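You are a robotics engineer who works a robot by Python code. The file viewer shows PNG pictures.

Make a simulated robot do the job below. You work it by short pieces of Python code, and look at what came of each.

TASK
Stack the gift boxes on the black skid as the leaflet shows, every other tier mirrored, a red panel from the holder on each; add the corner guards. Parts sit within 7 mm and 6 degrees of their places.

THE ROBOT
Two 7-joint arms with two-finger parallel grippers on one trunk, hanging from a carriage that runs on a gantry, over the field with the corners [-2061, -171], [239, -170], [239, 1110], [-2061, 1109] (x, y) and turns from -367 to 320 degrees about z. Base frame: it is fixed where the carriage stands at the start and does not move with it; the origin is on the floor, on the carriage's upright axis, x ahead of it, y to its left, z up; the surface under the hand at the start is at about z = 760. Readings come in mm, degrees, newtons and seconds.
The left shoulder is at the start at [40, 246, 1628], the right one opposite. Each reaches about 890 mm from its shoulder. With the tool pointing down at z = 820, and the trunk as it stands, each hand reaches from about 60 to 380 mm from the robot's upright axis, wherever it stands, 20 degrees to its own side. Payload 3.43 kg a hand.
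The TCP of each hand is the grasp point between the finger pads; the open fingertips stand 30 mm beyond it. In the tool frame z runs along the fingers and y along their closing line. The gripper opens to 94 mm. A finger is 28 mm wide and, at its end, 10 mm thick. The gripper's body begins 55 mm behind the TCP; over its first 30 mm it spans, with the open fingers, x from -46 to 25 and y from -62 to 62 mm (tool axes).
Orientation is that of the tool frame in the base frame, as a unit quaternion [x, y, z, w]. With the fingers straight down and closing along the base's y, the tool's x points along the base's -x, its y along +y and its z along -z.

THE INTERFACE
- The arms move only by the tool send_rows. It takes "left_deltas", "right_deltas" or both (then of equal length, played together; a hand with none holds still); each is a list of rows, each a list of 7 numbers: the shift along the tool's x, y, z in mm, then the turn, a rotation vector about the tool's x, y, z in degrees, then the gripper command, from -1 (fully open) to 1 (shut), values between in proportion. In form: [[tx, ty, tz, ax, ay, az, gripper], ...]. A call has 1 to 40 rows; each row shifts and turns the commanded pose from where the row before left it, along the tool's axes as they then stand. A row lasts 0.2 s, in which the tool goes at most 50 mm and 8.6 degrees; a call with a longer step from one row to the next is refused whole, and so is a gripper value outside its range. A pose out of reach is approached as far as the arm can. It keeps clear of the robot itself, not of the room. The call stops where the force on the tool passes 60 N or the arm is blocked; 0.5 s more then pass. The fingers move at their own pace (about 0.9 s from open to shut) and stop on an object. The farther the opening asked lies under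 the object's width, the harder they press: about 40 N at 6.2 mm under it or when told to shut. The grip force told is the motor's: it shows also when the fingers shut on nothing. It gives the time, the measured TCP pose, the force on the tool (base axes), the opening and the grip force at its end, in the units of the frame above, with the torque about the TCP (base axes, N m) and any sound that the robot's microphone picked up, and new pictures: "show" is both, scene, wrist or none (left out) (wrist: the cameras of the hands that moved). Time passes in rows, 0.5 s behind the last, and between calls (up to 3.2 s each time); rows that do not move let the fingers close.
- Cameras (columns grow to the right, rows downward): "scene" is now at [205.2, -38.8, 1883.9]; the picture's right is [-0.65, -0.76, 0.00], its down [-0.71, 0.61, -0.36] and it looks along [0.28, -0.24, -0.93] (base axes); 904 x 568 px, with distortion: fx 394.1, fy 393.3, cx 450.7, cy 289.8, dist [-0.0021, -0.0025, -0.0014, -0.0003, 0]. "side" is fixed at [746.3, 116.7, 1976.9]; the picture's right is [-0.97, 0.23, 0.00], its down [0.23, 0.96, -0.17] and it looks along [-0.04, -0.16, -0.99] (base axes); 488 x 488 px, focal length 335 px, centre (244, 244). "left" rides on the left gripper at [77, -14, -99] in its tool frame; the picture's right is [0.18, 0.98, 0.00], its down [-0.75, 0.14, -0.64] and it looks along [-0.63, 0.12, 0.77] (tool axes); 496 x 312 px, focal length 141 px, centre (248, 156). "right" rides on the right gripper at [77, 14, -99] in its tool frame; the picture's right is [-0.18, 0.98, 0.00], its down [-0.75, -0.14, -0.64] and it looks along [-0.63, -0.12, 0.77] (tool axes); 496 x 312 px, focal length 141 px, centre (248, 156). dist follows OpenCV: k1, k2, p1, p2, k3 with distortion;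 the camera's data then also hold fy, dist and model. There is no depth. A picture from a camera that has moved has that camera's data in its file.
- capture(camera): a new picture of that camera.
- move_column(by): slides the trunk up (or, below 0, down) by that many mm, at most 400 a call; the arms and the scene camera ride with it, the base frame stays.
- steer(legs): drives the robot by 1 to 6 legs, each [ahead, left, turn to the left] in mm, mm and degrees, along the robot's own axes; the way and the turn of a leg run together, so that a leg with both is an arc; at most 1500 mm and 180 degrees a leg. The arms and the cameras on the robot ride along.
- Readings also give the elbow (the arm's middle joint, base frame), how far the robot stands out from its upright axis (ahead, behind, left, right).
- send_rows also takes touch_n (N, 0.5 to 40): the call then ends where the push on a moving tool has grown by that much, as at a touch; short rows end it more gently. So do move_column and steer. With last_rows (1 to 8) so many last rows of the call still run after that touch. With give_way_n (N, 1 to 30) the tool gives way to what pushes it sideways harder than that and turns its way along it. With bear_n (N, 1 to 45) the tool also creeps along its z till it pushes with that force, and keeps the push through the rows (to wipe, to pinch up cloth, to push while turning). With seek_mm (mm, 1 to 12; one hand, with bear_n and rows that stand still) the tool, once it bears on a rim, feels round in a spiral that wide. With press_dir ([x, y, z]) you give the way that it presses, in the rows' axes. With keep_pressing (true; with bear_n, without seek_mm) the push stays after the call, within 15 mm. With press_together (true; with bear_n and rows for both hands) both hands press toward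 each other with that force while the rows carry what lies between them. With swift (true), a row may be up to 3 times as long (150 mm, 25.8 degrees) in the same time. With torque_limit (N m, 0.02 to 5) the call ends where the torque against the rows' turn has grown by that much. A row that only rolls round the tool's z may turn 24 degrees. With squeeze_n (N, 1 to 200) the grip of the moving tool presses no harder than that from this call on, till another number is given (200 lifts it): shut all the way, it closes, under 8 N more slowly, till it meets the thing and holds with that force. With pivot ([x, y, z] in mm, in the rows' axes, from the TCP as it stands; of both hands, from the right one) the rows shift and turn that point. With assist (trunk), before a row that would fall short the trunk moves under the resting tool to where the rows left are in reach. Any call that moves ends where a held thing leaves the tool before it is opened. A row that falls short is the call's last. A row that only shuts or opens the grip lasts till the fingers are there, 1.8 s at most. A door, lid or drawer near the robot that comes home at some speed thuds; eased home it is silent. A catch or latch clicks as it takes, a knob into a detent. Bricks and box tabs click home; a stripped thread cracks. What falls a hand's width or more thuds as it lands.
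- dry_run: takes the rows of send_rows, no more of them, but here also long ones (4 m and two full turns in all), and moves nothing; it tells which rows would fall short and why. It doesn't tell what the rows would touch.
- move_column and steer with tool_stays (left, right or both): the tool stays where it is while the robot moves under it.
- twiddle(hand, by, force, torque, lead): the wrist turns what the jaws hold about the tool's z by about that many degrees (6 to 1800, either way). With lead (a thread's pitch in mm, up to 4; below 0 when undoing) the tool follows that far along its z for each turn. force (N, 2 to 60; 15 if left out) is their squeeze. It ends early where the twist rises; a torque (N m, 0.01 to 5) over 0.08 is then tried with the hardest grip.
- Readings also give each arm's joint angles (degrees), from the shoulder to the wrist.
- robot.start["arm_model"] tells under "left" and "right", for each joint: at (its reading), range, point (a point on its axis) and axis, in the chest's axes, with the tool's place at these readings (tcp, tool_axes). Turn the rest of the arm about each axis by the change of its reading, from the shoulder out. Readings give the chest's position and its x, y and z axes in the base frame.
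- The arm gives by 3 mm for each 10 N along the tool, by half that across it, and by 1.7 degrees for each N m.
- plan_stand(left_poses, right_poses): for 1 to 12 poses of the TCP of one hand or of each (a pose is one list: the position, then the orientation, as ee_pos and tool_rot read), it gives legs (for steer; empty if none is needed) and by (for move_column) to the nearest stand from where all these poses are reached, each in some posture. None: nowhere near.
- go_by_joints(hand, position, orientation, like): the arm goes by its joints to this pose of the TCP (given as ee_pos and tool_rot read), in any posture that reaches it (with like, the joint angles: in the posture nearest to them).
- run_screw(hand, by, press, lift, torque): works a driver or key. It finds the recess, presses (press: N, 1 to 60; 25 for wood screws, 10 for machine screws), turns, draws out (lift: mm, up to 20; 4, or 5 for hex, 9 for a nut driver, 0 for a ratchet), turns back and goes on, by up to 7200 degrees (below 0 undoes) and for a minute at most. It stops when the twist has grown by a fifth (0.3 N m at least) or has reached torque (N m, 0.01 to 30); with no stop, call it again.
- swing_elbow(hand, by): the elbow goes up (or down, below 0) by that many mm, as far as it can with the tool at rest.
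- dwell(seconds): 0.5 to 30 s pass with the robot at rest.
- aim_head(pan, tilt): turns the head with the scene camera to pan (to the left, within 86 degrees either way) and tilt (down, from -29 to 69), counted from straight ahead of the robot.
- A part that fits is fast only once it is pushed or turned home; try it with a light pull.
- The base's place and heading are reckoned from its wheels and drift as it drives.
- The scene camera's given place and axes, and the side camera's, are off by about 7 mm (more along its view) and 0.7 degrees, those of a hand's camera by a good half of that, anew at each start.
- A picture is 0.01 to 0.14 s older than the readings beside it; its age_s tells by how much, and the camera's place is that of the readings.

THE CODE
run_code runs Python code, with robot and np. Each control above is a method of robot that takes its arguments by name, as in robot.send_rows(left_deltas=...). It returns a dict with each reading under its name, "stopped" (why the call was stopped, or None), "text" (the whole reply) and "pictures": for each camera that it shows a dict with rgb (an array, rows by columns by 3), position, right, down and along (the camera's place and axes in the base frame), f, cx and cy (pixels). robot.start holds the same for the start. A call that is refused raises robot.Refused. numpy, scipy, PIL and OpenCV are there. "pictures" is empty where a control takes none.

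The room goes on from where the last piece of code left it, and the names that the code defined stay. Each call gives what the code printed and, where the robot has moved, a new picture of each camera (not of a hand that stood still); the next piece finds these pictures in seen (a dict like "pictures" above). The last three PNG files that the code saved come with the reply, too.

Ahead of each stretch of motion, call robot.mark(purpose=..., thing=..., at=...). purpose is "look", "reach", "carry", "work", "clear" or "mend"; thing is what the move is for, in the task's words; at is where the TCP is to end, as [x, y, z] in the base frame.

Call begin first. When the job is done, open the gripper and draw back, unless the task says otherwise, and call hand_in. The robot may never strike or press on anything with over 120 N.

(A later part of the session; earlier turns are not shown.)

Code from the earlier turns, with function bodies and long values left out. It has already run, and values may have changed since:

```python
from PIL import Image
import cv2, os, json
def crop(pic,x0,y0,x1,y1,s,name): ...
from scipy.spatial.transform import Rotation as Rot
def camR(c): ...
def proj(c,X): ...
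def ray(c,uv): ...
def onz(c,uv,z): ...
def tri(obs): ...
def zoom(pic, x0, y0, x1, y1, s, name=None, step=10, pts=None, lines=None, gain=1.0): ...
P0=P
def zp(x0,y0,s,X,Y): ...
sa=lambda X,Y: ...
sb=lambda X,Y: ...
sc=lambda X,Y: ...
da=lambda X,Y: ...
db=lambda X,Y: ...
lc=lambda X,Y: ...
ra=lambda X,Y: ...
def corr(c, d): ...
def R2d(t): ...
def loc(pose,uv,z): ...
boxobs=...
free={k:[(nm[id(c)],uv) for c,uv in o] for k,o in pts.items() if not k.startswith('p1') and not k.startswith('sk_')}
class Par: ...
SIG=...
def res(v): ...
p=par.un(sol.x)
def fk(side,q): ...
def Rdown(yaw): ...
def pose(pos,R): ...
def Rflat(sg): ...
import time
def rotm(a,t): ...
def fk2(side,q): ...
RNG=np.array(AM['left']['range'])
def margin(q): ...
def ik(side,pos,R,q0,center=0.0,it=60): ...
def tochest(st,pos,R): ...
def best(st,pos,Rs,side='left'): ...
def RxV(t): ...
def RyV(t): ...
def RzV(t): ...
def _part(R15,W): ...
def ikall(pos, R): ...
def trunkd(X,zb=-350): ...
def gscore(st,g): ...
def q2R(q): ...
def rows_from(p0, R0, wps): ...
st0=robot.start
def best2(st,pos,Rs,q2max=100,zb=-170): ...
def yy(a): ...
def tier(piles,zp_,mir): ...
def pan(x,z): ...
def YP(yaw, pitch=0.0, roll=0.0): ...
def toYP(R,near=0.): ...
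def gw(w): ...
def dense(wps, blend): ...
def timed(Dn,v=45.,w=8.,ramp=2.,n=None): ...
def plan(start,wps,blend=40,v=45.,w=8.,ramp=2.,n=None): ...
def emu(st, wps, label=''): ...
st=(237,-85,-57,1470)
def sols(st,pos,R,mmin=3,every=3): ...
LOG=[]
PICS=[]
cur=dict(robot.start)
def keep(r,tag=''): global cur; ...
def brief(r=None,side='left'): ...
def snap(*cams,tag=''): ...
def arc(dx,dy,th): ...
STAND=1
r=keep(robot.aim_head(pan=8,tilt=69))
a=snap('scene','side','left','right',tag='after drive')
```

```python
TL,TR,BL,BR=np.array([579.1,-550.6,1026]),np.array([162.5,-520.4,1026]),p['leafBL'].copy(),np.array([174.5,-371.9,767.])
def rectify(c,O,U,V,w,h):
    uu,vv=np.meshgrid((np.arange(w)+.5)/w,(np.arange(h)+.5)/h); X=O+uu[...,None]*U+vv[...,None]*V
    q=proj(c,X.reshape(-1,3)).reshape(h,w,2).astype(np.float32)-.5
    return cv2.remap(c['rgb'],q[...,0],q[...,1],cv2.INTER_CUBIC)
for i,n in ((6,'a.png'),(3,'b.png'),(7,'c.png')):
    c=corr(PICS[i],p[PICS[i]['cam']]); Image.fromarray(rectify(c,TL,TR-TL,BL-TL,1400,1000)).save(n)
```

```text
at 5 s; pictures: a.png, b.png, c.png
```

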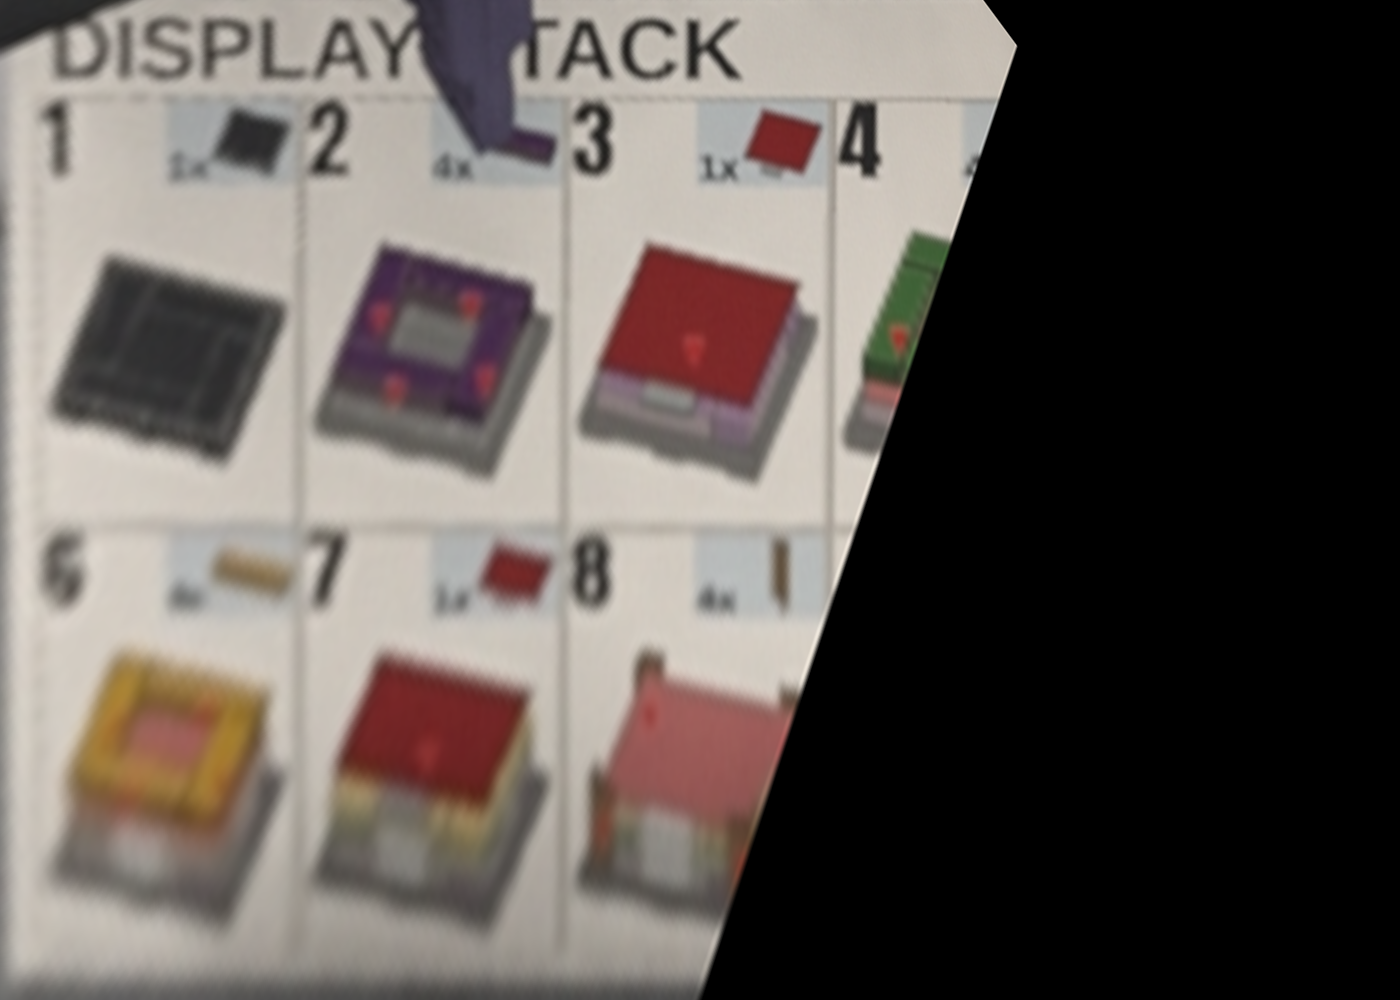

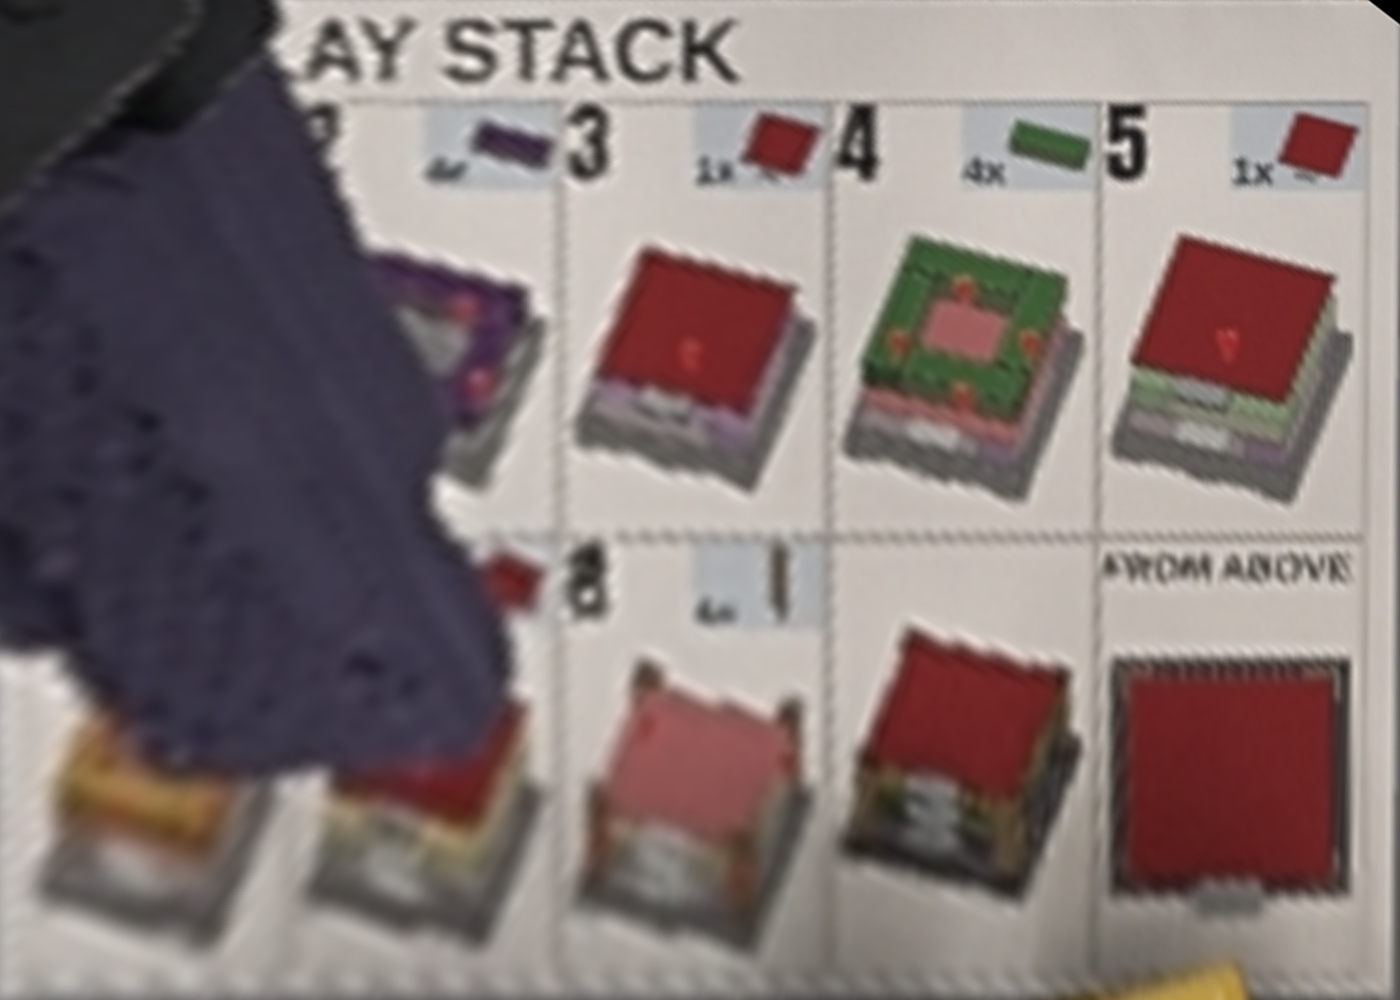

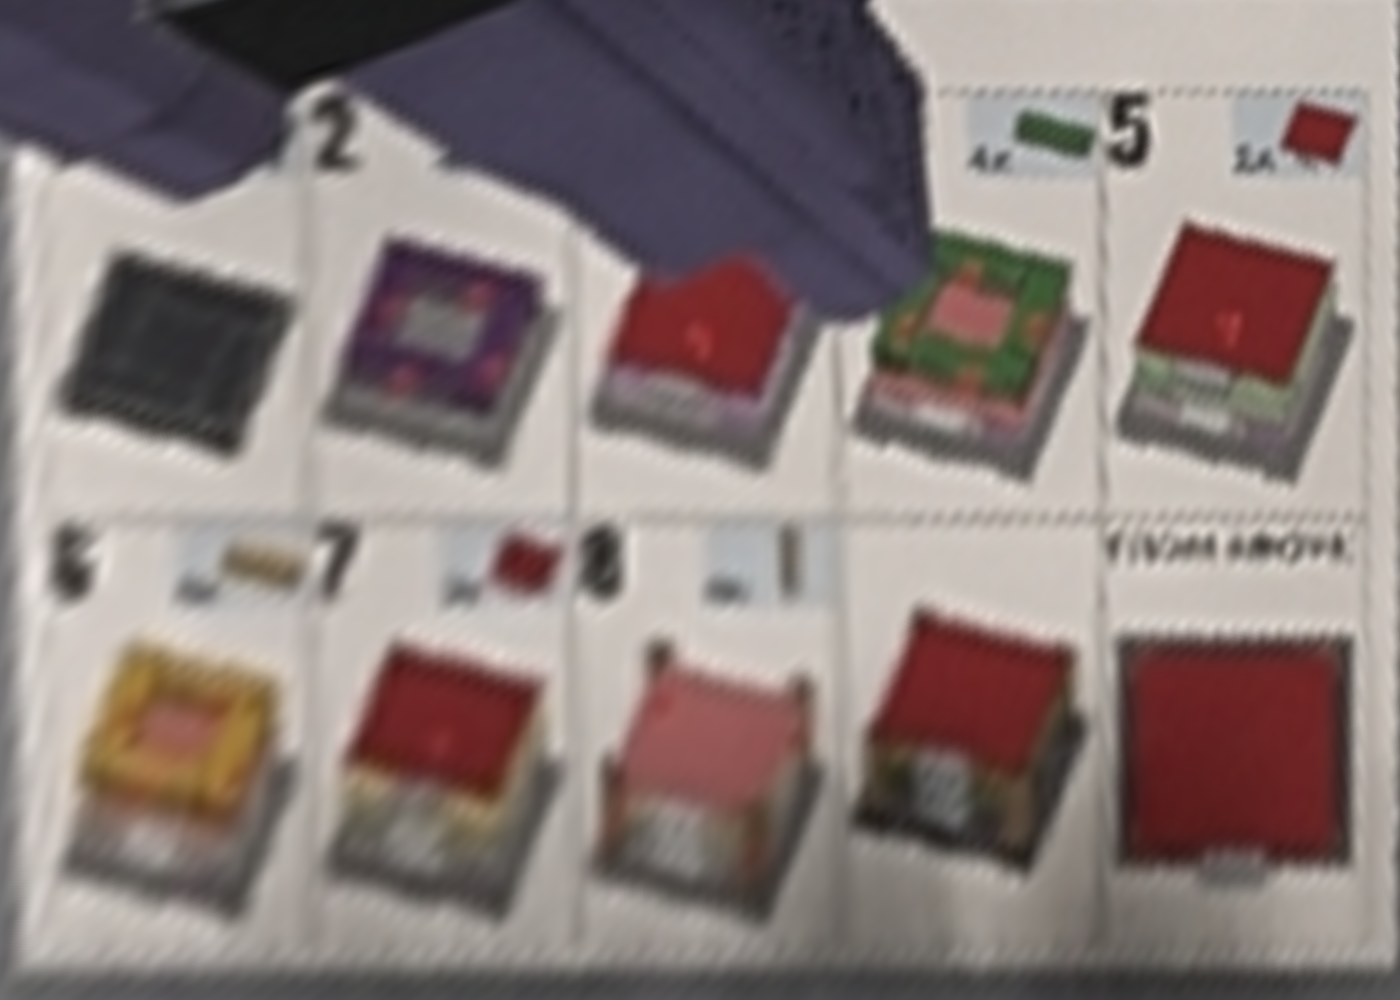

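```python
zoom(PICS[6],310,0,496,200,7,'a.png',gain=1.7)
zoom(PICS[7],370,0,496,190,7,'b.png',gain=1.7)
c=corr(PICS[6],p['left']); im=rectify(c,TL+(BL-TL)*.2,(TR-TL)*.62,(BL-TL)*.33,1500,570)
c=corr(PICS[3],p['right']); im2=rectify(c,TL+(BL-TL)*.2+(TR-TL)*.38,(TR-TL)*.62,(BL-TL)*.33,1500,570)
Image.fromarray(np.vstack([im,im2])).save('c.png')
```

```text
at 5 s; pictures: a.png, b.png, c.png
```

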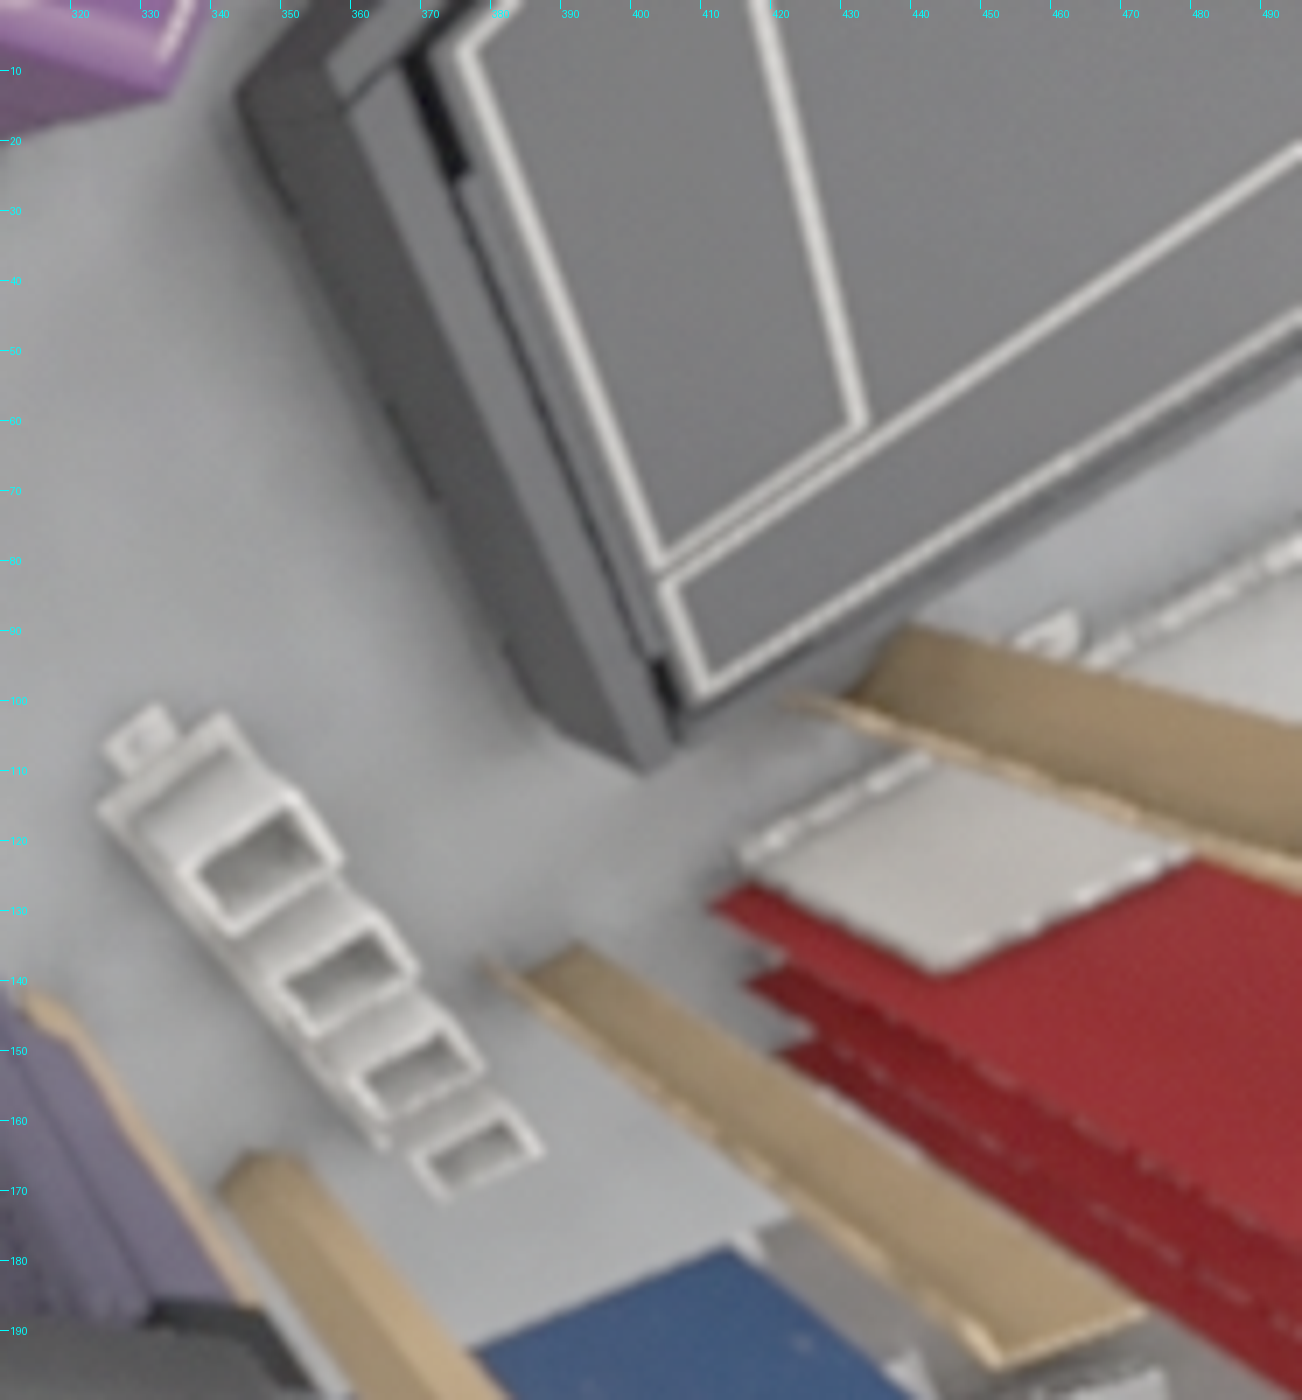

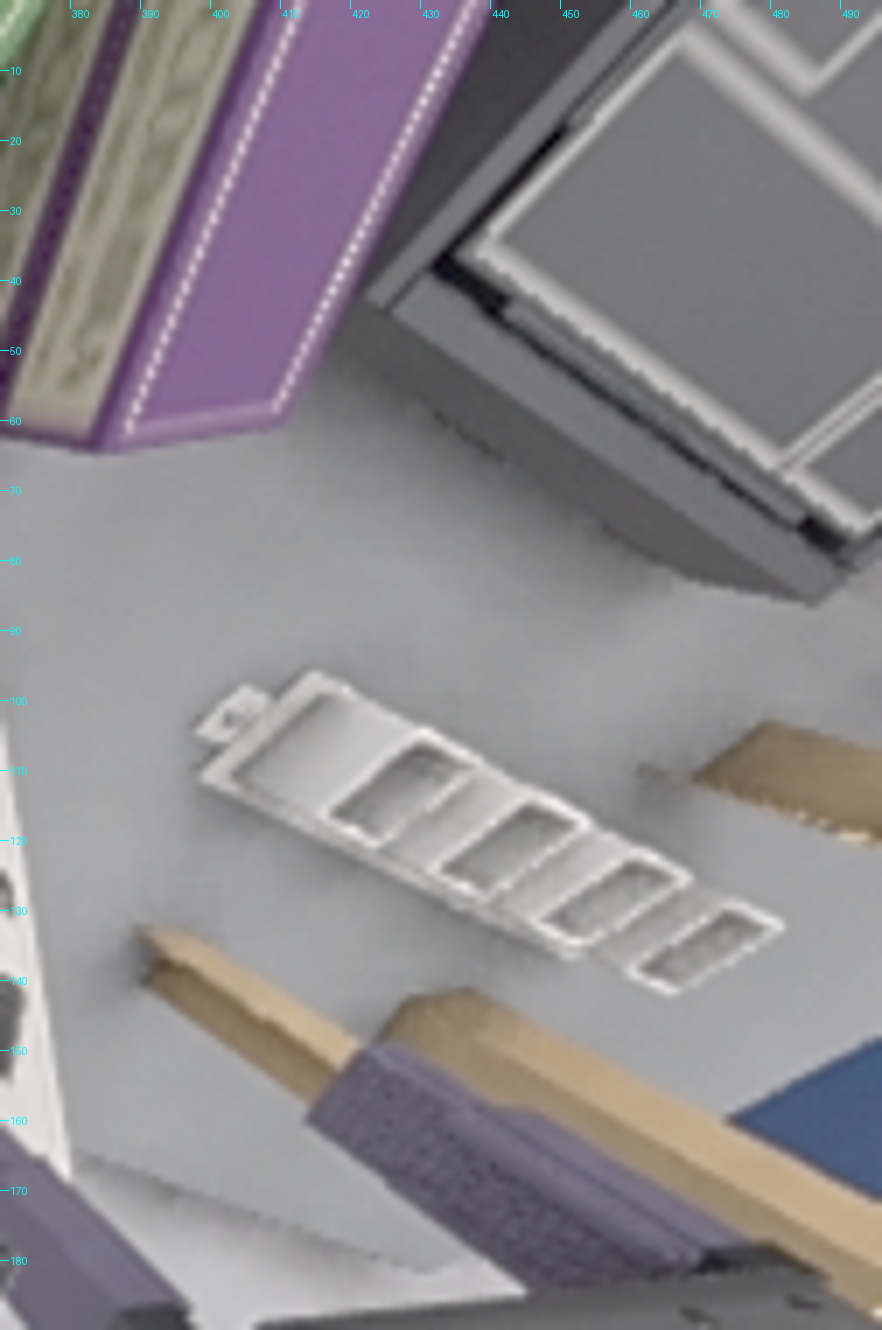

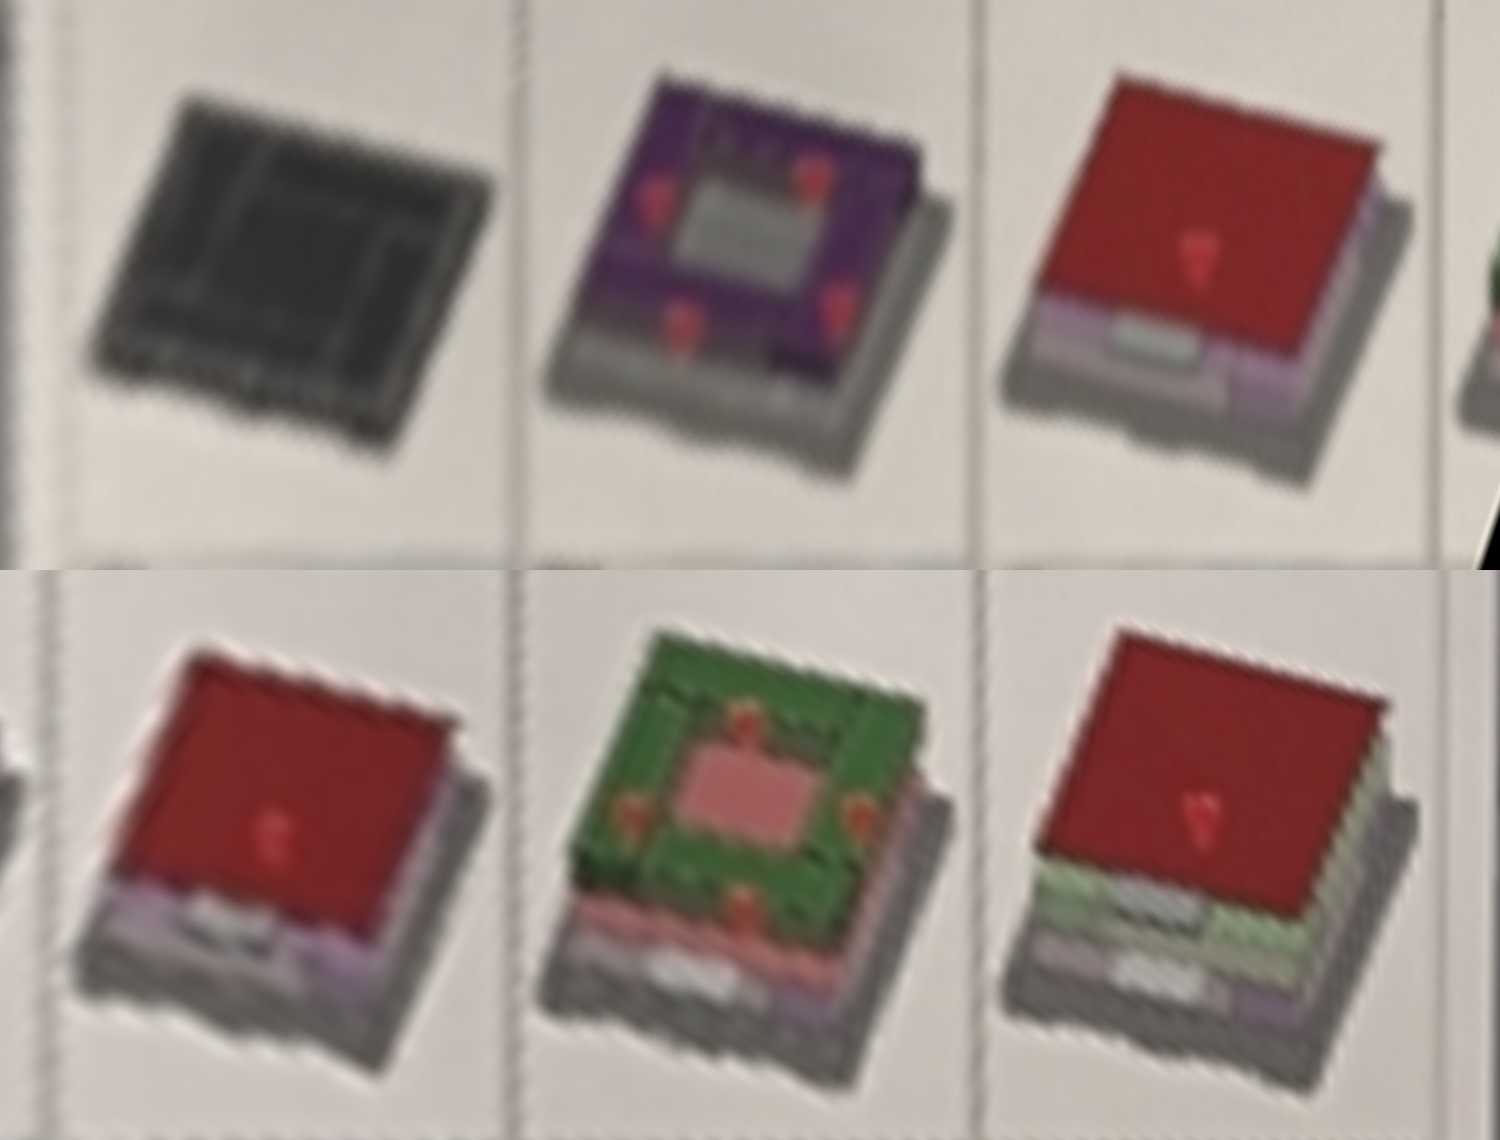

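```python
from scipy.ndimage import map_coordinates, gaussian_filter1d
V={}; PRI={}; FAC={}
def var(n,val,sig=None,mean=None):
    V[n]=np.atleast_1d(np.array(val,float))
    PRI[n]=(V[n].copy() if mean is None else np.atleast_1d(np.array(mean,float)),np.ones(len(V[n]))*(1e3 if sig is None else np.array(sig,float)))
for c in SIG: var('cam_'+c,p[c],SIG[c],[0]*6)
var('st0',[0,0,0],[10,10,1]); var('st1',[0,0,0],[1e-3]*3)
STC={0:(0,0),1:(231,-86)}
def stT(k,v):
    R=rotm((0,0,1),np.radians(v[2])); c=np.array([*STC[k],0.]); return R,c-R@c+np.array([v[0],v[1],0])
def pickeys(pic): return ['cam_'+pic['cam'],'st%d'%(0 if pic['cam']=='side' else pic['stand'])]+(['n%d'%pic['id']] if pic['cam']!='side' else [])
def wcam(pic,v=None):
    v=v or V; ks=pickeys(pic)
    if '_R' not in pic: pic['_R']=camR(pic)
    if len(ks)>2 and ks[2] not in V: var(ks[2],[0]*6,[.4,.4,.4,.07,.07,.07])
    d=v[ks[0]]+(v[ks[2]] if len(ks)>2 else 0); R=pic['_R']
    pos=np.asarray(pic['position'],float)+R.T@d[:3]; rv=np.radians(d[3:]); a=np.linalg.norm(rv)
    Rw=R.T@(rotm(rv/a,a) if a>0 else np.eye(3)); Rs,ts=stT(int(ks[1][2:]),v[ks[1]]); Rw=Rs@Rw
    c={k:pic[k] for k in ('f','fy','cx','cy','dist','rgb') if k in pic}; c['position']=Rs@pos+ts; c['right'],c['down'],c['along']=Rw.T; c['_W']=Rw.T; return c
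_camR=camR
def camR(c): return c['_W'] if '_W' in c else _camR(c)
def hand(state,stand,v=None,side='left'):
    Rs,ts=stT(stand,(v or V)['st%d'%stand]); return Rs@np.array(state[side+'_ee_pos'])+ts,Rs@q2R(state[side+'_tool_rot'])
def rect(x0,x1,y0,y1): c=[(x0,y0),(x1,y0),(x1,y1),(x0,y1)]; return [(c[i],c[(i+1)%4]) for i in range(4)]
def place(pose,segs,z): s=np.array(segs,float); return loc(pose,s.reshape(-1,2),z).reshape(-1,2,3)
# models: name -> (keys, function giving segments, kinds)
MOD={}
var('sk',p['sk'][:3]); var('zd',820.5,20); var('skd',[117,176,53],10)
def m_skid(v):
    A,Lr,Wr=v['skd']; s=np.array(rect(A-Wr,A,-A,-A+Lr)); return place(v['sk'],np.concatenate([s@R2d(90*k).T for k in range(4)]),v['zd'][0])
MOD['skid']=(['sk','zd','skd'],m_skid,['ridge']*16)
var('ab',p['ab'],5); var('LW',[88.5,27],5); var('zt',765,8,760); var('H',54,10); var('tp',4,3)
def boxmodel(name,pose,zf,zkeys):
    var(name,pose)
    def f(v):
        a,b=v['ab']; L,W=v['LW']; return place(v[name],rect(-a,a,-b,b)+rect(-L,L,-W,W),zf(v))
    MOD[name]=([name,'ab','LW']+zkeys,f,['ridge']*4+['edge']*4)
for b in boxobs: boxmodel(b,p[b],lambda v:v['zt'][0]+2*v['H'][0],['zt','H'])
SOLID=set(boxobs)
def obbs(pic):
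    O=[]
    for b in SOLID:
        s=MOD[b][1](V); zt_=s[0,0,2]
        if b.startswith('pan'): continue
        O.append((b,np.r_[V[b][:2],zt_-27],rotm((0,0,1),np.radians(V[b][2])),np.array([V['LW'][0]+2,V['LW'][1]+2,26.5])))
    st_=pic['state']
    for s_ in ('left','right'):
        t,R=hand(st_,pic['stand'],side=s_); w=st_[s_+'_width']/2
        for sg in (1,-1):
            O.append(('f',t+R@[0,sg*(w+6),10],R,np.array([16,9,23]))); O.append(('f',t+R@[0,sg*(w+9),-35],R,np.array([17,12,25])))
        O.append(('g',t+R@[-10,0,-105],R,np.array([37,64,52])))
        if pic['cam']!=s_:
            O.append(('c',t+R@[60,0,-115],R,np.array([40,35,40])))
            Rc=np.array(st_['chest axes']).T; Rs,ts=stT(pic['stand'],V['st%d'%pic['stand']])
            Pn=fk2(s_,st_[s_+'_joint angles'])[2]@Rc.T+st_['chest position']; Pn=Pn@Rs.T+ts
            for a,b_,r in ((Pn[1],Pn[3],62),(Pn[3],Pn[4],52),(Pn[4],Pn[5],52),(Pn[5],t-R[:,2]*120,52)):
                d=b_-a; n=np.linalg.norm(d); d=d/n; e=np.cross(d,[.3,.5,.8]); e/=np.linalg.norm(e)
                O.append(('a',(a+b_)/2,np.c_[d,e,np.cross(d,e)],np.array([n/2+r*.8,r,r])))
    return O+list(EXTRA)
EXTRA=[]
def visible(cpos,X,O,own=None):
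    vis=np.ones(len(X),bool)
    for n,c,R,h in O:
        if n==own: continue
        o=(cpos-c)@R; d=(X-cpos)@R; d[np.abs(d)<1e-9]=1e-9
        t1=(-h-o)/d; t2=(h-o)/d; tn=np.minimum(t1,t2).max(1); tf=np.maximum(t1,t2).min(1)
        vis&=~((tn<tf)&(tn<.995)&(tf>0))
    return vis
def measure(pic,name,r=3.,only=None,piece=9.,minc=7.):
    c=wcam(pic); keys,f,kinds=MOD[name]; segs=f(V); O=obbs(pic); Hh,Ww=pic['rgb'].shape[:2]
    if '_f' not in pic: pic['_f']=pic['rgb'].astype(np.float32)
    im=pic['_f']; out=[]; Rm=camR(c)
    for i,(a,b) in enumerate(segs):
        if only is not None and i not in only: continue
        T=np.linspace(0,1,200); X=a+(b-a)*T[:,None]; dep=(X-c['position'])@Rm[2]; ok=dep>20
        if ok.sum()<5: continue
        X=X[ok];T=T[ok]; uv=proj(c,X); ins=(uv[:,0]>4)&(uv[:,0]<Ww-4)&(uv[:,1]>4)&(uv[:,1]<Hh-4)&visible(c['position'],X,O,name)
        s=np.r_[0,np.cumsum(np.linalg.norm(np.diff(uv,axis=0),axis=1))]; Ln=np.linalg.norm(b-a)
        ins&=(s>2)&(s<s[-1]-2)&(T*Ln>min(5,Ln*.2))&((1-T)*Ln>min(5,Ln*.2)); idx=np.nonzero(ins)[0]
        if len(idx)<3: continue
        for run in np.split(idx,np.nonzero(np.diff(idx)>1)[0]+1):
            ln=s[run[-1]]-s[run[0]]
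            if ln<3: continue
            n=max(1,int(round(ln/max(piece,ln/8))))
            for k in range(n):
                ss=s[run[0]]+ln*(k+np.linspace(0,1,15))/n; q=np.c_[np.interp(ss,s,uv[:,0]),np.interp(ss,s,uv[:,1])]
                d=q[-1]-q[0]; d/=np.linalg.norm(d); nr=np.array([-d[1],d[0]]); Xm=a+(b-a)*np.interp(ss[7],s,T)
                e=np.cross(b-a,[0,0,1.]); e=e/np.linalg.norm(e) if np.linalg.norm(e)>1e-6 else Rm[0]; pxmm=abs((proj(c,Xm+e)[0]-q[7])@nr)
                off=np.arange(-r-7,r+7.01,.25); G=q[:,None,:]+off[None,:,None]*nr-.5
                pr=np.stack([map_coordinates(im[...,ch],[G[...,1],G[...,0]],order=1,mode='nearest').mean(0) for ch in range(3)],1)
                if kinds[i]=='ridge':
                    sg=max(.6,1.1*pxmm)*4; g=-gaussian_filter1d(pr.min(1),sg,order=2,mode='nearest')*sg*sg*2.5
                else:
                    g=np.linalg.norm(gaussian_filter1d(pr,2.5,axis=0,order=1,mode='nearest'),axis=1)*6
                    if name in SOLID and not name.startswith('pan') and pxmm<.75: continue
                if name=='skid' and pxmm<.55 and (i%4 in (2,3)) :
                    if i%4==2 or np.interp(ss[7],s,T)>.62: continue
                w=np.nonzero(np.abs(off)<=r)[0]; j=w[g[w].argmax()]
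                if j in (w[0],w[-1]) or g[j]<minc: continue
                dj=.5*(g[j-1]-g[j+1])/(g[j-1]-2*g[j]+g[j+1]); out.append((i,*(q[7]+nr*(off[j]+.25*dj)),np.interp(ss[7],s,T)))
    return np.array(out)
def addfac(pic,name,M,sig=.25):
    if len(M)==0: FAC.pop((pic['id'],name),None); return
    keys,f,kinds=MOD[name]; ii=M[:,0].astype(int); uv=M[:,1:3]; T=M[:,3:4]
    def fn(v):
        c=wcam(pic,v); s=f(v)[ii]; d=s[:,1]-s[:,0]; X=s[:,0]+d*T; q=proj(c,X); t=proj(c,X+d*.002)-q; t/=np.linalg.norm(t,axis=1)[:,None]
        e=uv-q; return (e[:,1]*t[:,0]-e[:,0]*t[:,1])/sig
    FAC[(pic['id'],name)]=(pickeys(pic)+keys,fn)
def addpt(pic,key,uv,f,keys,sig=.35):
    FAC[(pic['id'],key)]=(pickeys(pic)+keys,lambda v:(proj(wcam(pic,v),f(v))[0]-np.array(uv))/sig); wcam(pic)
def solve(it=6,free=None,verbose=False):
    global COV,IDX
    names=[n for n in V if free is None or n in free]; IDX={};k=0
    for n in names: IDX[n]=slice(k,k+len(V[n])); k+=len(V[n])
    for _ in range(it):
        Hs=np.zeros((k,k)); g=np.zeros(k); al=[]
        for n in names:
            m,s=PRI[n]; Hs[IDX[n],IDX[n]]+=np.diag(1/s**2); g[IDX[n]]+=(V[n]-m)/s**2
        for key,(ks,fn) in FAC.items():
            ks=[n for n in dict.fromkeys(ks) if n in IDX]
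            if not ks: continue
            r0=np.atleast_1d(fn(V)); cols=[]; ix=[]
            for n in ks:
                for j in range(len(V[n])):
                    o=V[n][j]; V[n][j]=o+1e-3; cols.append((np.atleast_1d(fn(V))-r0)/1e-3); V[n][j]=o; ix.append(IDX[n].start+j)
            J=np.array(cols).T; w=1/(1+(r0/2)**2) if key[0]!='c' else np.ones(len(r0))
            Hs[np.ix_(ix,ix)]+=J.T@(J*w[:,None]); g[ix]+=J.T@(w*r0); al.append(r0)
        dx=-np.linalg.solve(Hs,g)
        for n in names: V[n]=V[n]+dx[IDX[n]]
        if np.abs(dx).max()<.02: break
    COV=np.linalg.inv(Hs); al=np.concatenate(al)
    if verbose: print('n',len(al),'med|r|',np.median(np.abs(al)).round(2),'frac>3',(np.abs(al)>3).mean().round(3))
def show(*ns):
    for n in ns: print(n,V[n].round(2),'+-',np.sqrt(np.diag(COV)[IDX[n]]).round(2) if n in IDX else '')
def overlay(pic,names,box=None,s=3,fn='a.png',gain=1.2,extra=()):
    c=wcam(pic); Ls=[]; pts_=[]
    for a,b in [sg for n in names for sg in MOD[n][1](V)]+list(extra):
        X=a+(b-a)*np.linspace(0,1,12)[:,None]; X=X[(X-c['position'])@camR(c)[2]>10]
        if len(X)>1: Ls.append(proj(c,X))
    Hh,Ww=pic['rgb'].shape[:2]; return zoom(pic,*(box or (0,0,Ww,Hh)),s,fn,step=20 if s<5 else 10,lines=Ls,gain=gain)
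# free points from the first pictures
for k,o in free.items():
    var(k,p[k])
    for cn,uv in o: addpt(PICS[['scene','side','left','right'].index(cn)],k,uv,(lambda k:lambda v:v[k])(k),[k])
for k in ('tabFL','tabFR','tabNL'): FAC[('c',k)]=([k,'zt'],(lambda k:lambda v:(v[k][2]-v['zt'])/.3)(k))
for grp in (['g1','g2','g3','g4'],['pan1R','pan1L','pan2R','pan2L','pan3R','pan3L'],['tab1R','tab1L','tab2R','tab2L','tab3R','tab3L']):
    FAC[('c',grp[0])]=(grp,(lambda grp:lambda v:(np.array([v[k][2] for k in grp])-np.mean([v[k][2] for k in grp]))/.5)(grp))
t0=time.time()
for r_ in (3.,1.5):
    for pic in PICS[:8]:
        for n in ['skid']+list(boxobs): addfac(pic,n,measure(pic,n,r=r_))
    solve(verbose=True)
show('cam_scene','cam_side','cam_left','cam_right','st0','sk','zd','skd','ab','LW','zt','H',*boxobs); print(time.time()-t0)
overlay(PICS[4],['skid']+list(boxobs),(230,310,530,568),5,'a.png'); overlay(PICS[2],['skid']+list(boxobs),(0,0,330,200),4,'b.png'); overlay(PICS[7],['skid']+list(boxobs),(250,0,496,130),6,'c.png')
```

```text
n 711 med|r| 0.18 frac>3 0.035
n 725 med|r| 0.18 frac>3 0.006
cam_scene [ -0.36   1.01 -13.85   0.18  -0.2   -0.58] +- [1.98 1.89 3.35 0.09 0.12 0.15]
cam_side [ 3.77  0.19  4.35  0.04  0.27 -0.39] +- [2.76 2.46 4.01 0.1  0.1  0.16]
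cam_left [-3.11  1.08 -0.89 -0.13 -0.09  0.46] +- [1.38 1.53 2.23 0.12 0.12 0.13]
cam_right [ 0.48 -0.99  2.18  0.11  0.08 -0.09] +- [1.58 1.6  2.08 0.12 0.13 0.14]
st0 [ 0.27 -2.25  0.07] +- [1.47 1.96 0.07]
sk [ 690.16 -122.51   -0.07] +- [2.36 1.92 0.17]
zd [816.65] +- [3.14]
skd [116.78 175.57  50.56] +- [0.57 0.92 0.27]
ab [83.82 22.01] +- [0.4  0.11]
LW [88.22 23.4 ] +- [0.61 0.13]
zt [754.4] +- [4.33]
H [57.96] +- [1.57]
P1 [ 445.81 -245.69  119.11] +- [1.59 1.44 0.18]
P2 [467.   -41.37  80.67] +- [1.78 1.95 0.2 ]
G1 [ 330.58 -252.2    90.9 ] +- [1.47 1.41 0.19]
G2 [331.63 -36.71  54.53] +- [1.66 1.92 0.18]
Y1 [ 235.57 -257.84   99.53] +- [1.54 1.44 0.19]
Y2 [ 144.39 -129.18   93.01] +- [1.79 1.78 0.23]
10.526952743530273
at 5 s; pictures: a.png, b.png, c.png
```

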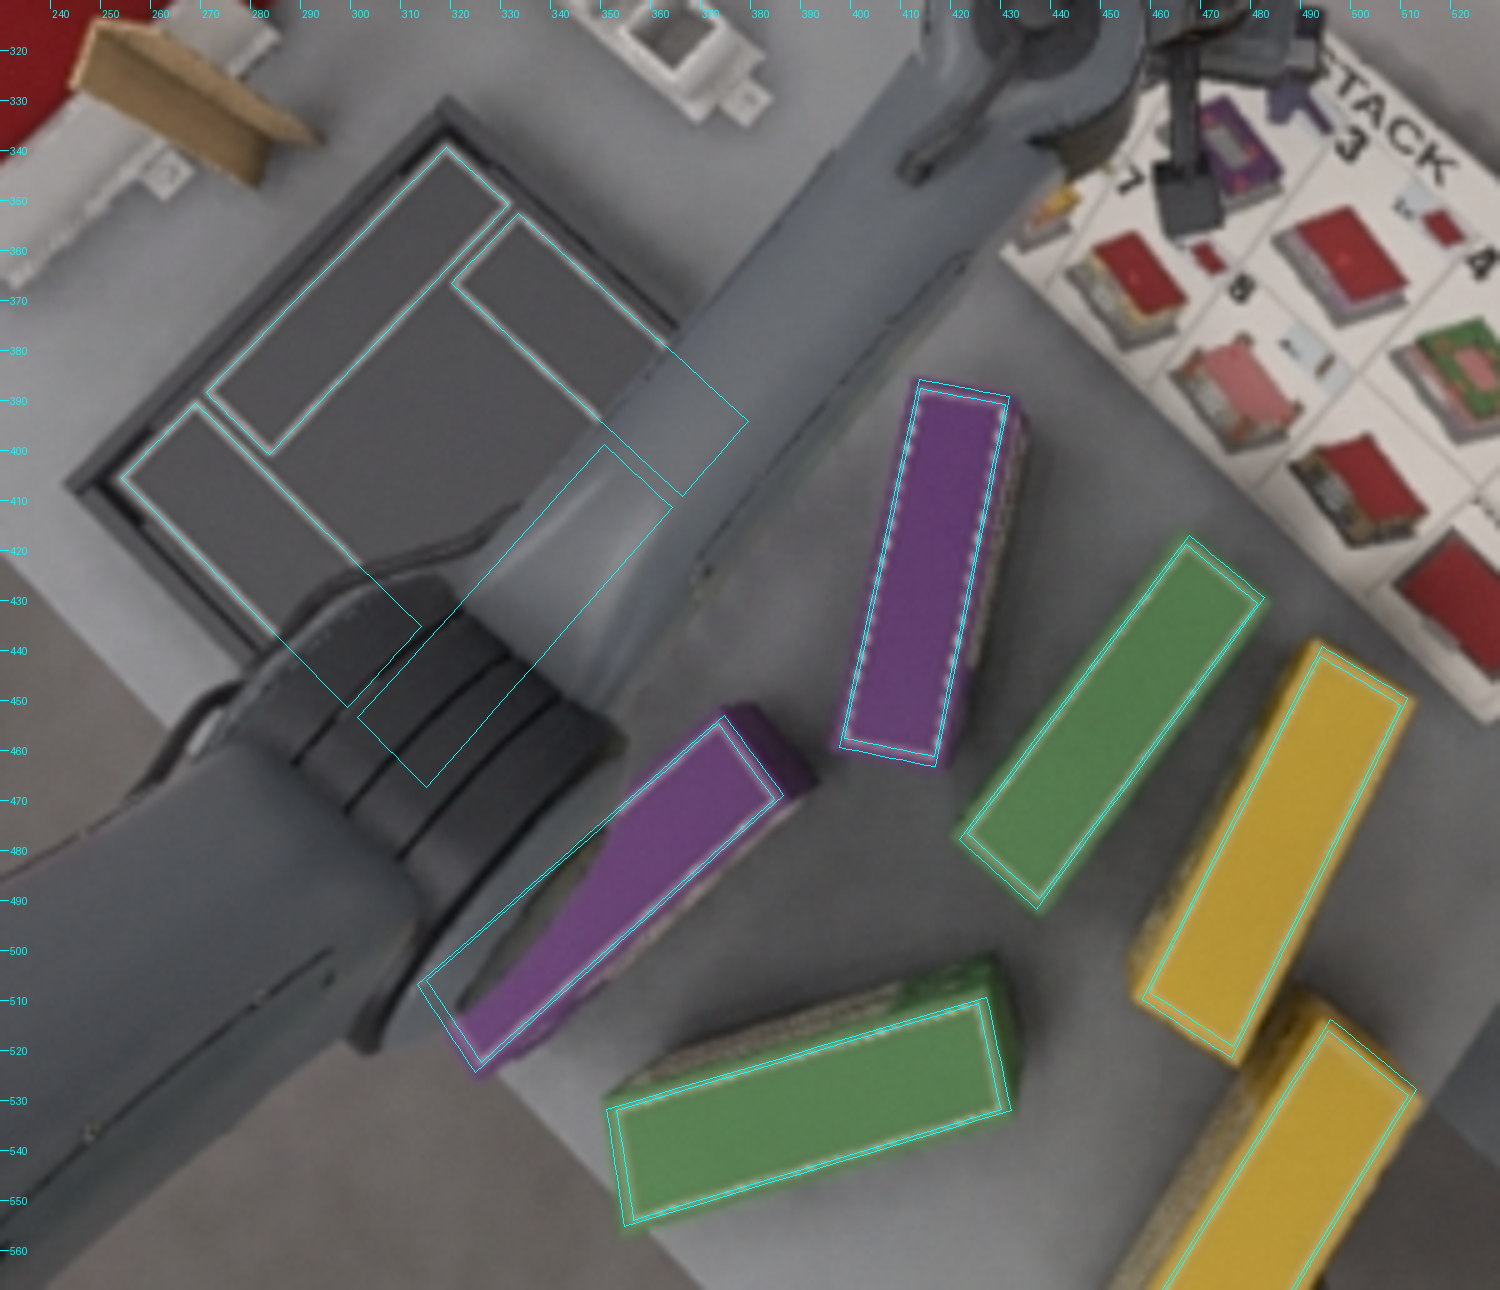

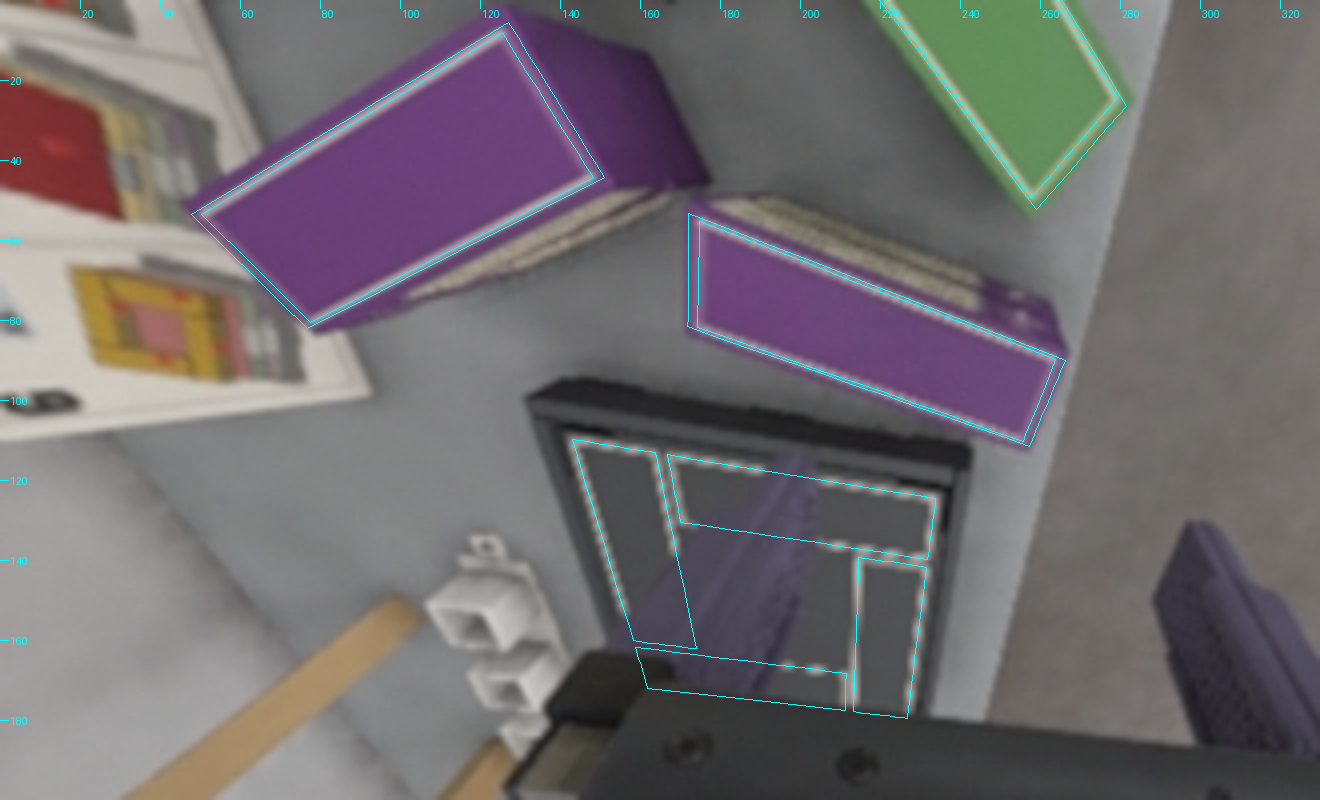

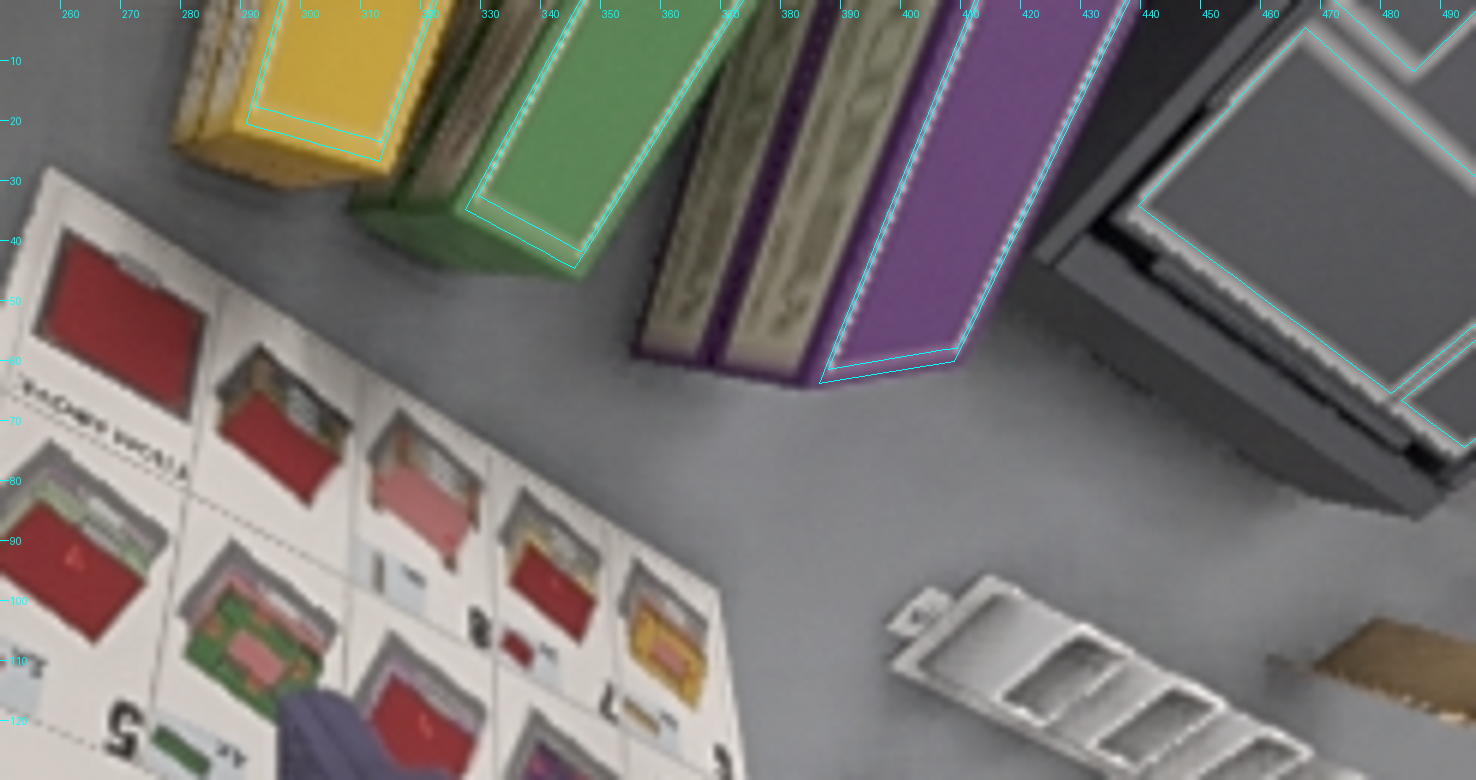

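```python
var('LW',[89.3,26.8],.01)
def boxmodel(name,pose,zf,zkeys):
    var(name,pose)
    def f(v):
        a,b=v['ab']; return place(v[name],rect(-a,a,-b,b),zf(v))
    MOD[name]=([name,'ab']+zkeys,f,['ridge']*4)
for b in boxobs: boxmodel(b,V[b].copy(),lambda v:v['zt'][0]+2*v['H'][0],['zt','H'])
for r_ in (4.,2.5,1.5):
    for pic in PICS[:8]:
        for n in ['skid']+list(boxobs): addfac(pic,n,measure(pic,n,r=r_ if pic['cam'] in('left','right') else min(r_,2)))
    solve(verbose=True)
show('cam_scene','cam_side','cam_left','cam_right','st0','sk','zd','skd','ab','zt','H',*boxobs)
def resid(ids=None):
    for key,(ks,fn) in FAC.items():
        if key[0]!='c' and key[1] in MOD and (ids is None or key[0] in ids):
            r=fn(V); print(key,len(r),'%.2f'%np.sqrt(np.mean(r**2)),end='; ')
    print()
resid(); print({k:V[k].round(2) for k in V if k[0]=='n'})
overlay(PICS[6],['skid']+list(boxobs),(270,0,496,130),6,'b.png'); overlay(PICS[7],['skid']+list(boxobs),(250,0,496,130),6,'c.png')
```

```text
n 714 med|r| 0.19 frac>3 0.031
n 712 med|r| 0.18 frac>3 0.014
n 710 med|r| 0.18 frac>3 0.008
cam_scene [ -1.12   1.47 -13.93   0.19  -0.15  -0.5 ] +- [1.99 1.89 3.36 0.09 0.12 0.15]
cam_side [ 4.25  0.09  3.72  0.03  0.24 -0.36] +- [2.76 2.47 4.02 0.1  0.1  0.16]
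cam_left [-2.75  1.47 -0.34 -0.07 -0.12  0.45] +- [1.37 1.53 2.23 0.11 0.12 0.13]
cam_right [ 0.89 -0.93  2.18  0.18  0.1  -0.11] +- [1.58 1.6  2.08 0.12 0.13 0.14]
st0 [ 0.87 -1.23 -0.03] +- [1.47 1.96 0.07]
sk [ 690.69 -122.71   -0.14] +- [2.36 1.92 0.17]
zd [816.02] +- [3.14]
skd [116.88 173.7   50.64] +- [0.57 0.93 0.27]
ab [83.72 21.99] +- [0.4  0.11]
zt [752.98] +- [4.34]
H [58.76] +- [1.57]
P1 [ 445.75 -244.85  119.01] +- [1.58 1.42 0.18]
P2 [467.49 -40.88  80.57] +- [1.78 1.94 0.2 ]
G1 [ 330.64 -251.32   90.75] +- [1.46 1.39 0.19]
G2 [332.25 -35.92  54.37] +- [1.66 1.91 0.18]
Y1 [ 235.69 -256.91   99.39] +- [1.53 1.42 0.19]
Y2 [ 144.8  -128.02   92.88] +- [1.79 1.77 0.23]
(0, 'skid') 32 0.20; (0, 'P1') 11 0.42; (0, 'P2') 10 0.15; (0, 'G1') 8 0.27; (0, 'G2') 18 0.71; (0, 'Y1') 11 0.85; (0, 'Y2') 16 0.44; (1, 'skid') 36 0.10; (1, 'P1') 12 0.66; (1, 'P2') 9 0.19; (1, 'G1') 12 0.39; (1, 'Y1') 11 2.09; (1, 'Y2') 10 2.03; (2, 'skid') 17 0.32; (2, 'P1') 21 0.71; (2, 'P2') 20 0.57; (2, 'G2') 11 0.37; (3, 'skid') 10 0.39; (3, 'P1') 13 0.31; (3, 'P2') 6 0.89; (3, 'G1') 18 0.22; (3, 'G2') 17 1.79; (3, 'Y1') 17 1.39; (4, 'skid') 19 0.28; (4, 'P1') 10 0.43; (4, 'P2') 2 0.39; (4, 'G1') 20 0.34; (4, 'G2') 20 0.25; (4, 'Y1') 19 1.22; (4, 'Y2') 12 0.22; (5, 'skid') 36 0.09; (5, 'P1') 10 0.49; (5, 'P2') 12 0.15; (5, 'G2') 11 0.22; (6, 'skid') 28 0.30; (6, 'P1') 1 0.53; (7, 'skid') 13 2.04; (7, 'P1') 15 0.29; (7, 'G1') 10 0.16; (7, 'Y1') 5 0.28; 
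{'n0': array([-0.03,  0.02, -0.07, -0.01, -0.02, -0.05]), 'n2': array([-0.06, -0.2 , -0.12,  0.03, -0.02,  0.02]), 'n3': array([ 0.09,  0.15,  0.22, -0.05, -0.06,  0.03]), 'n4': array([ 0.02, -0.  ,  0.02,  0.01,  0.02,  0.03]), 'n6': array([-0.01,  0.24,  0.12, -0.03,  0.01,  0.01]), 'n7': array([-0.07, -0.18, -0.2 ,  0.06,  0.06, -0.04])}
at 5 s; pictures: b.png, c.png
```

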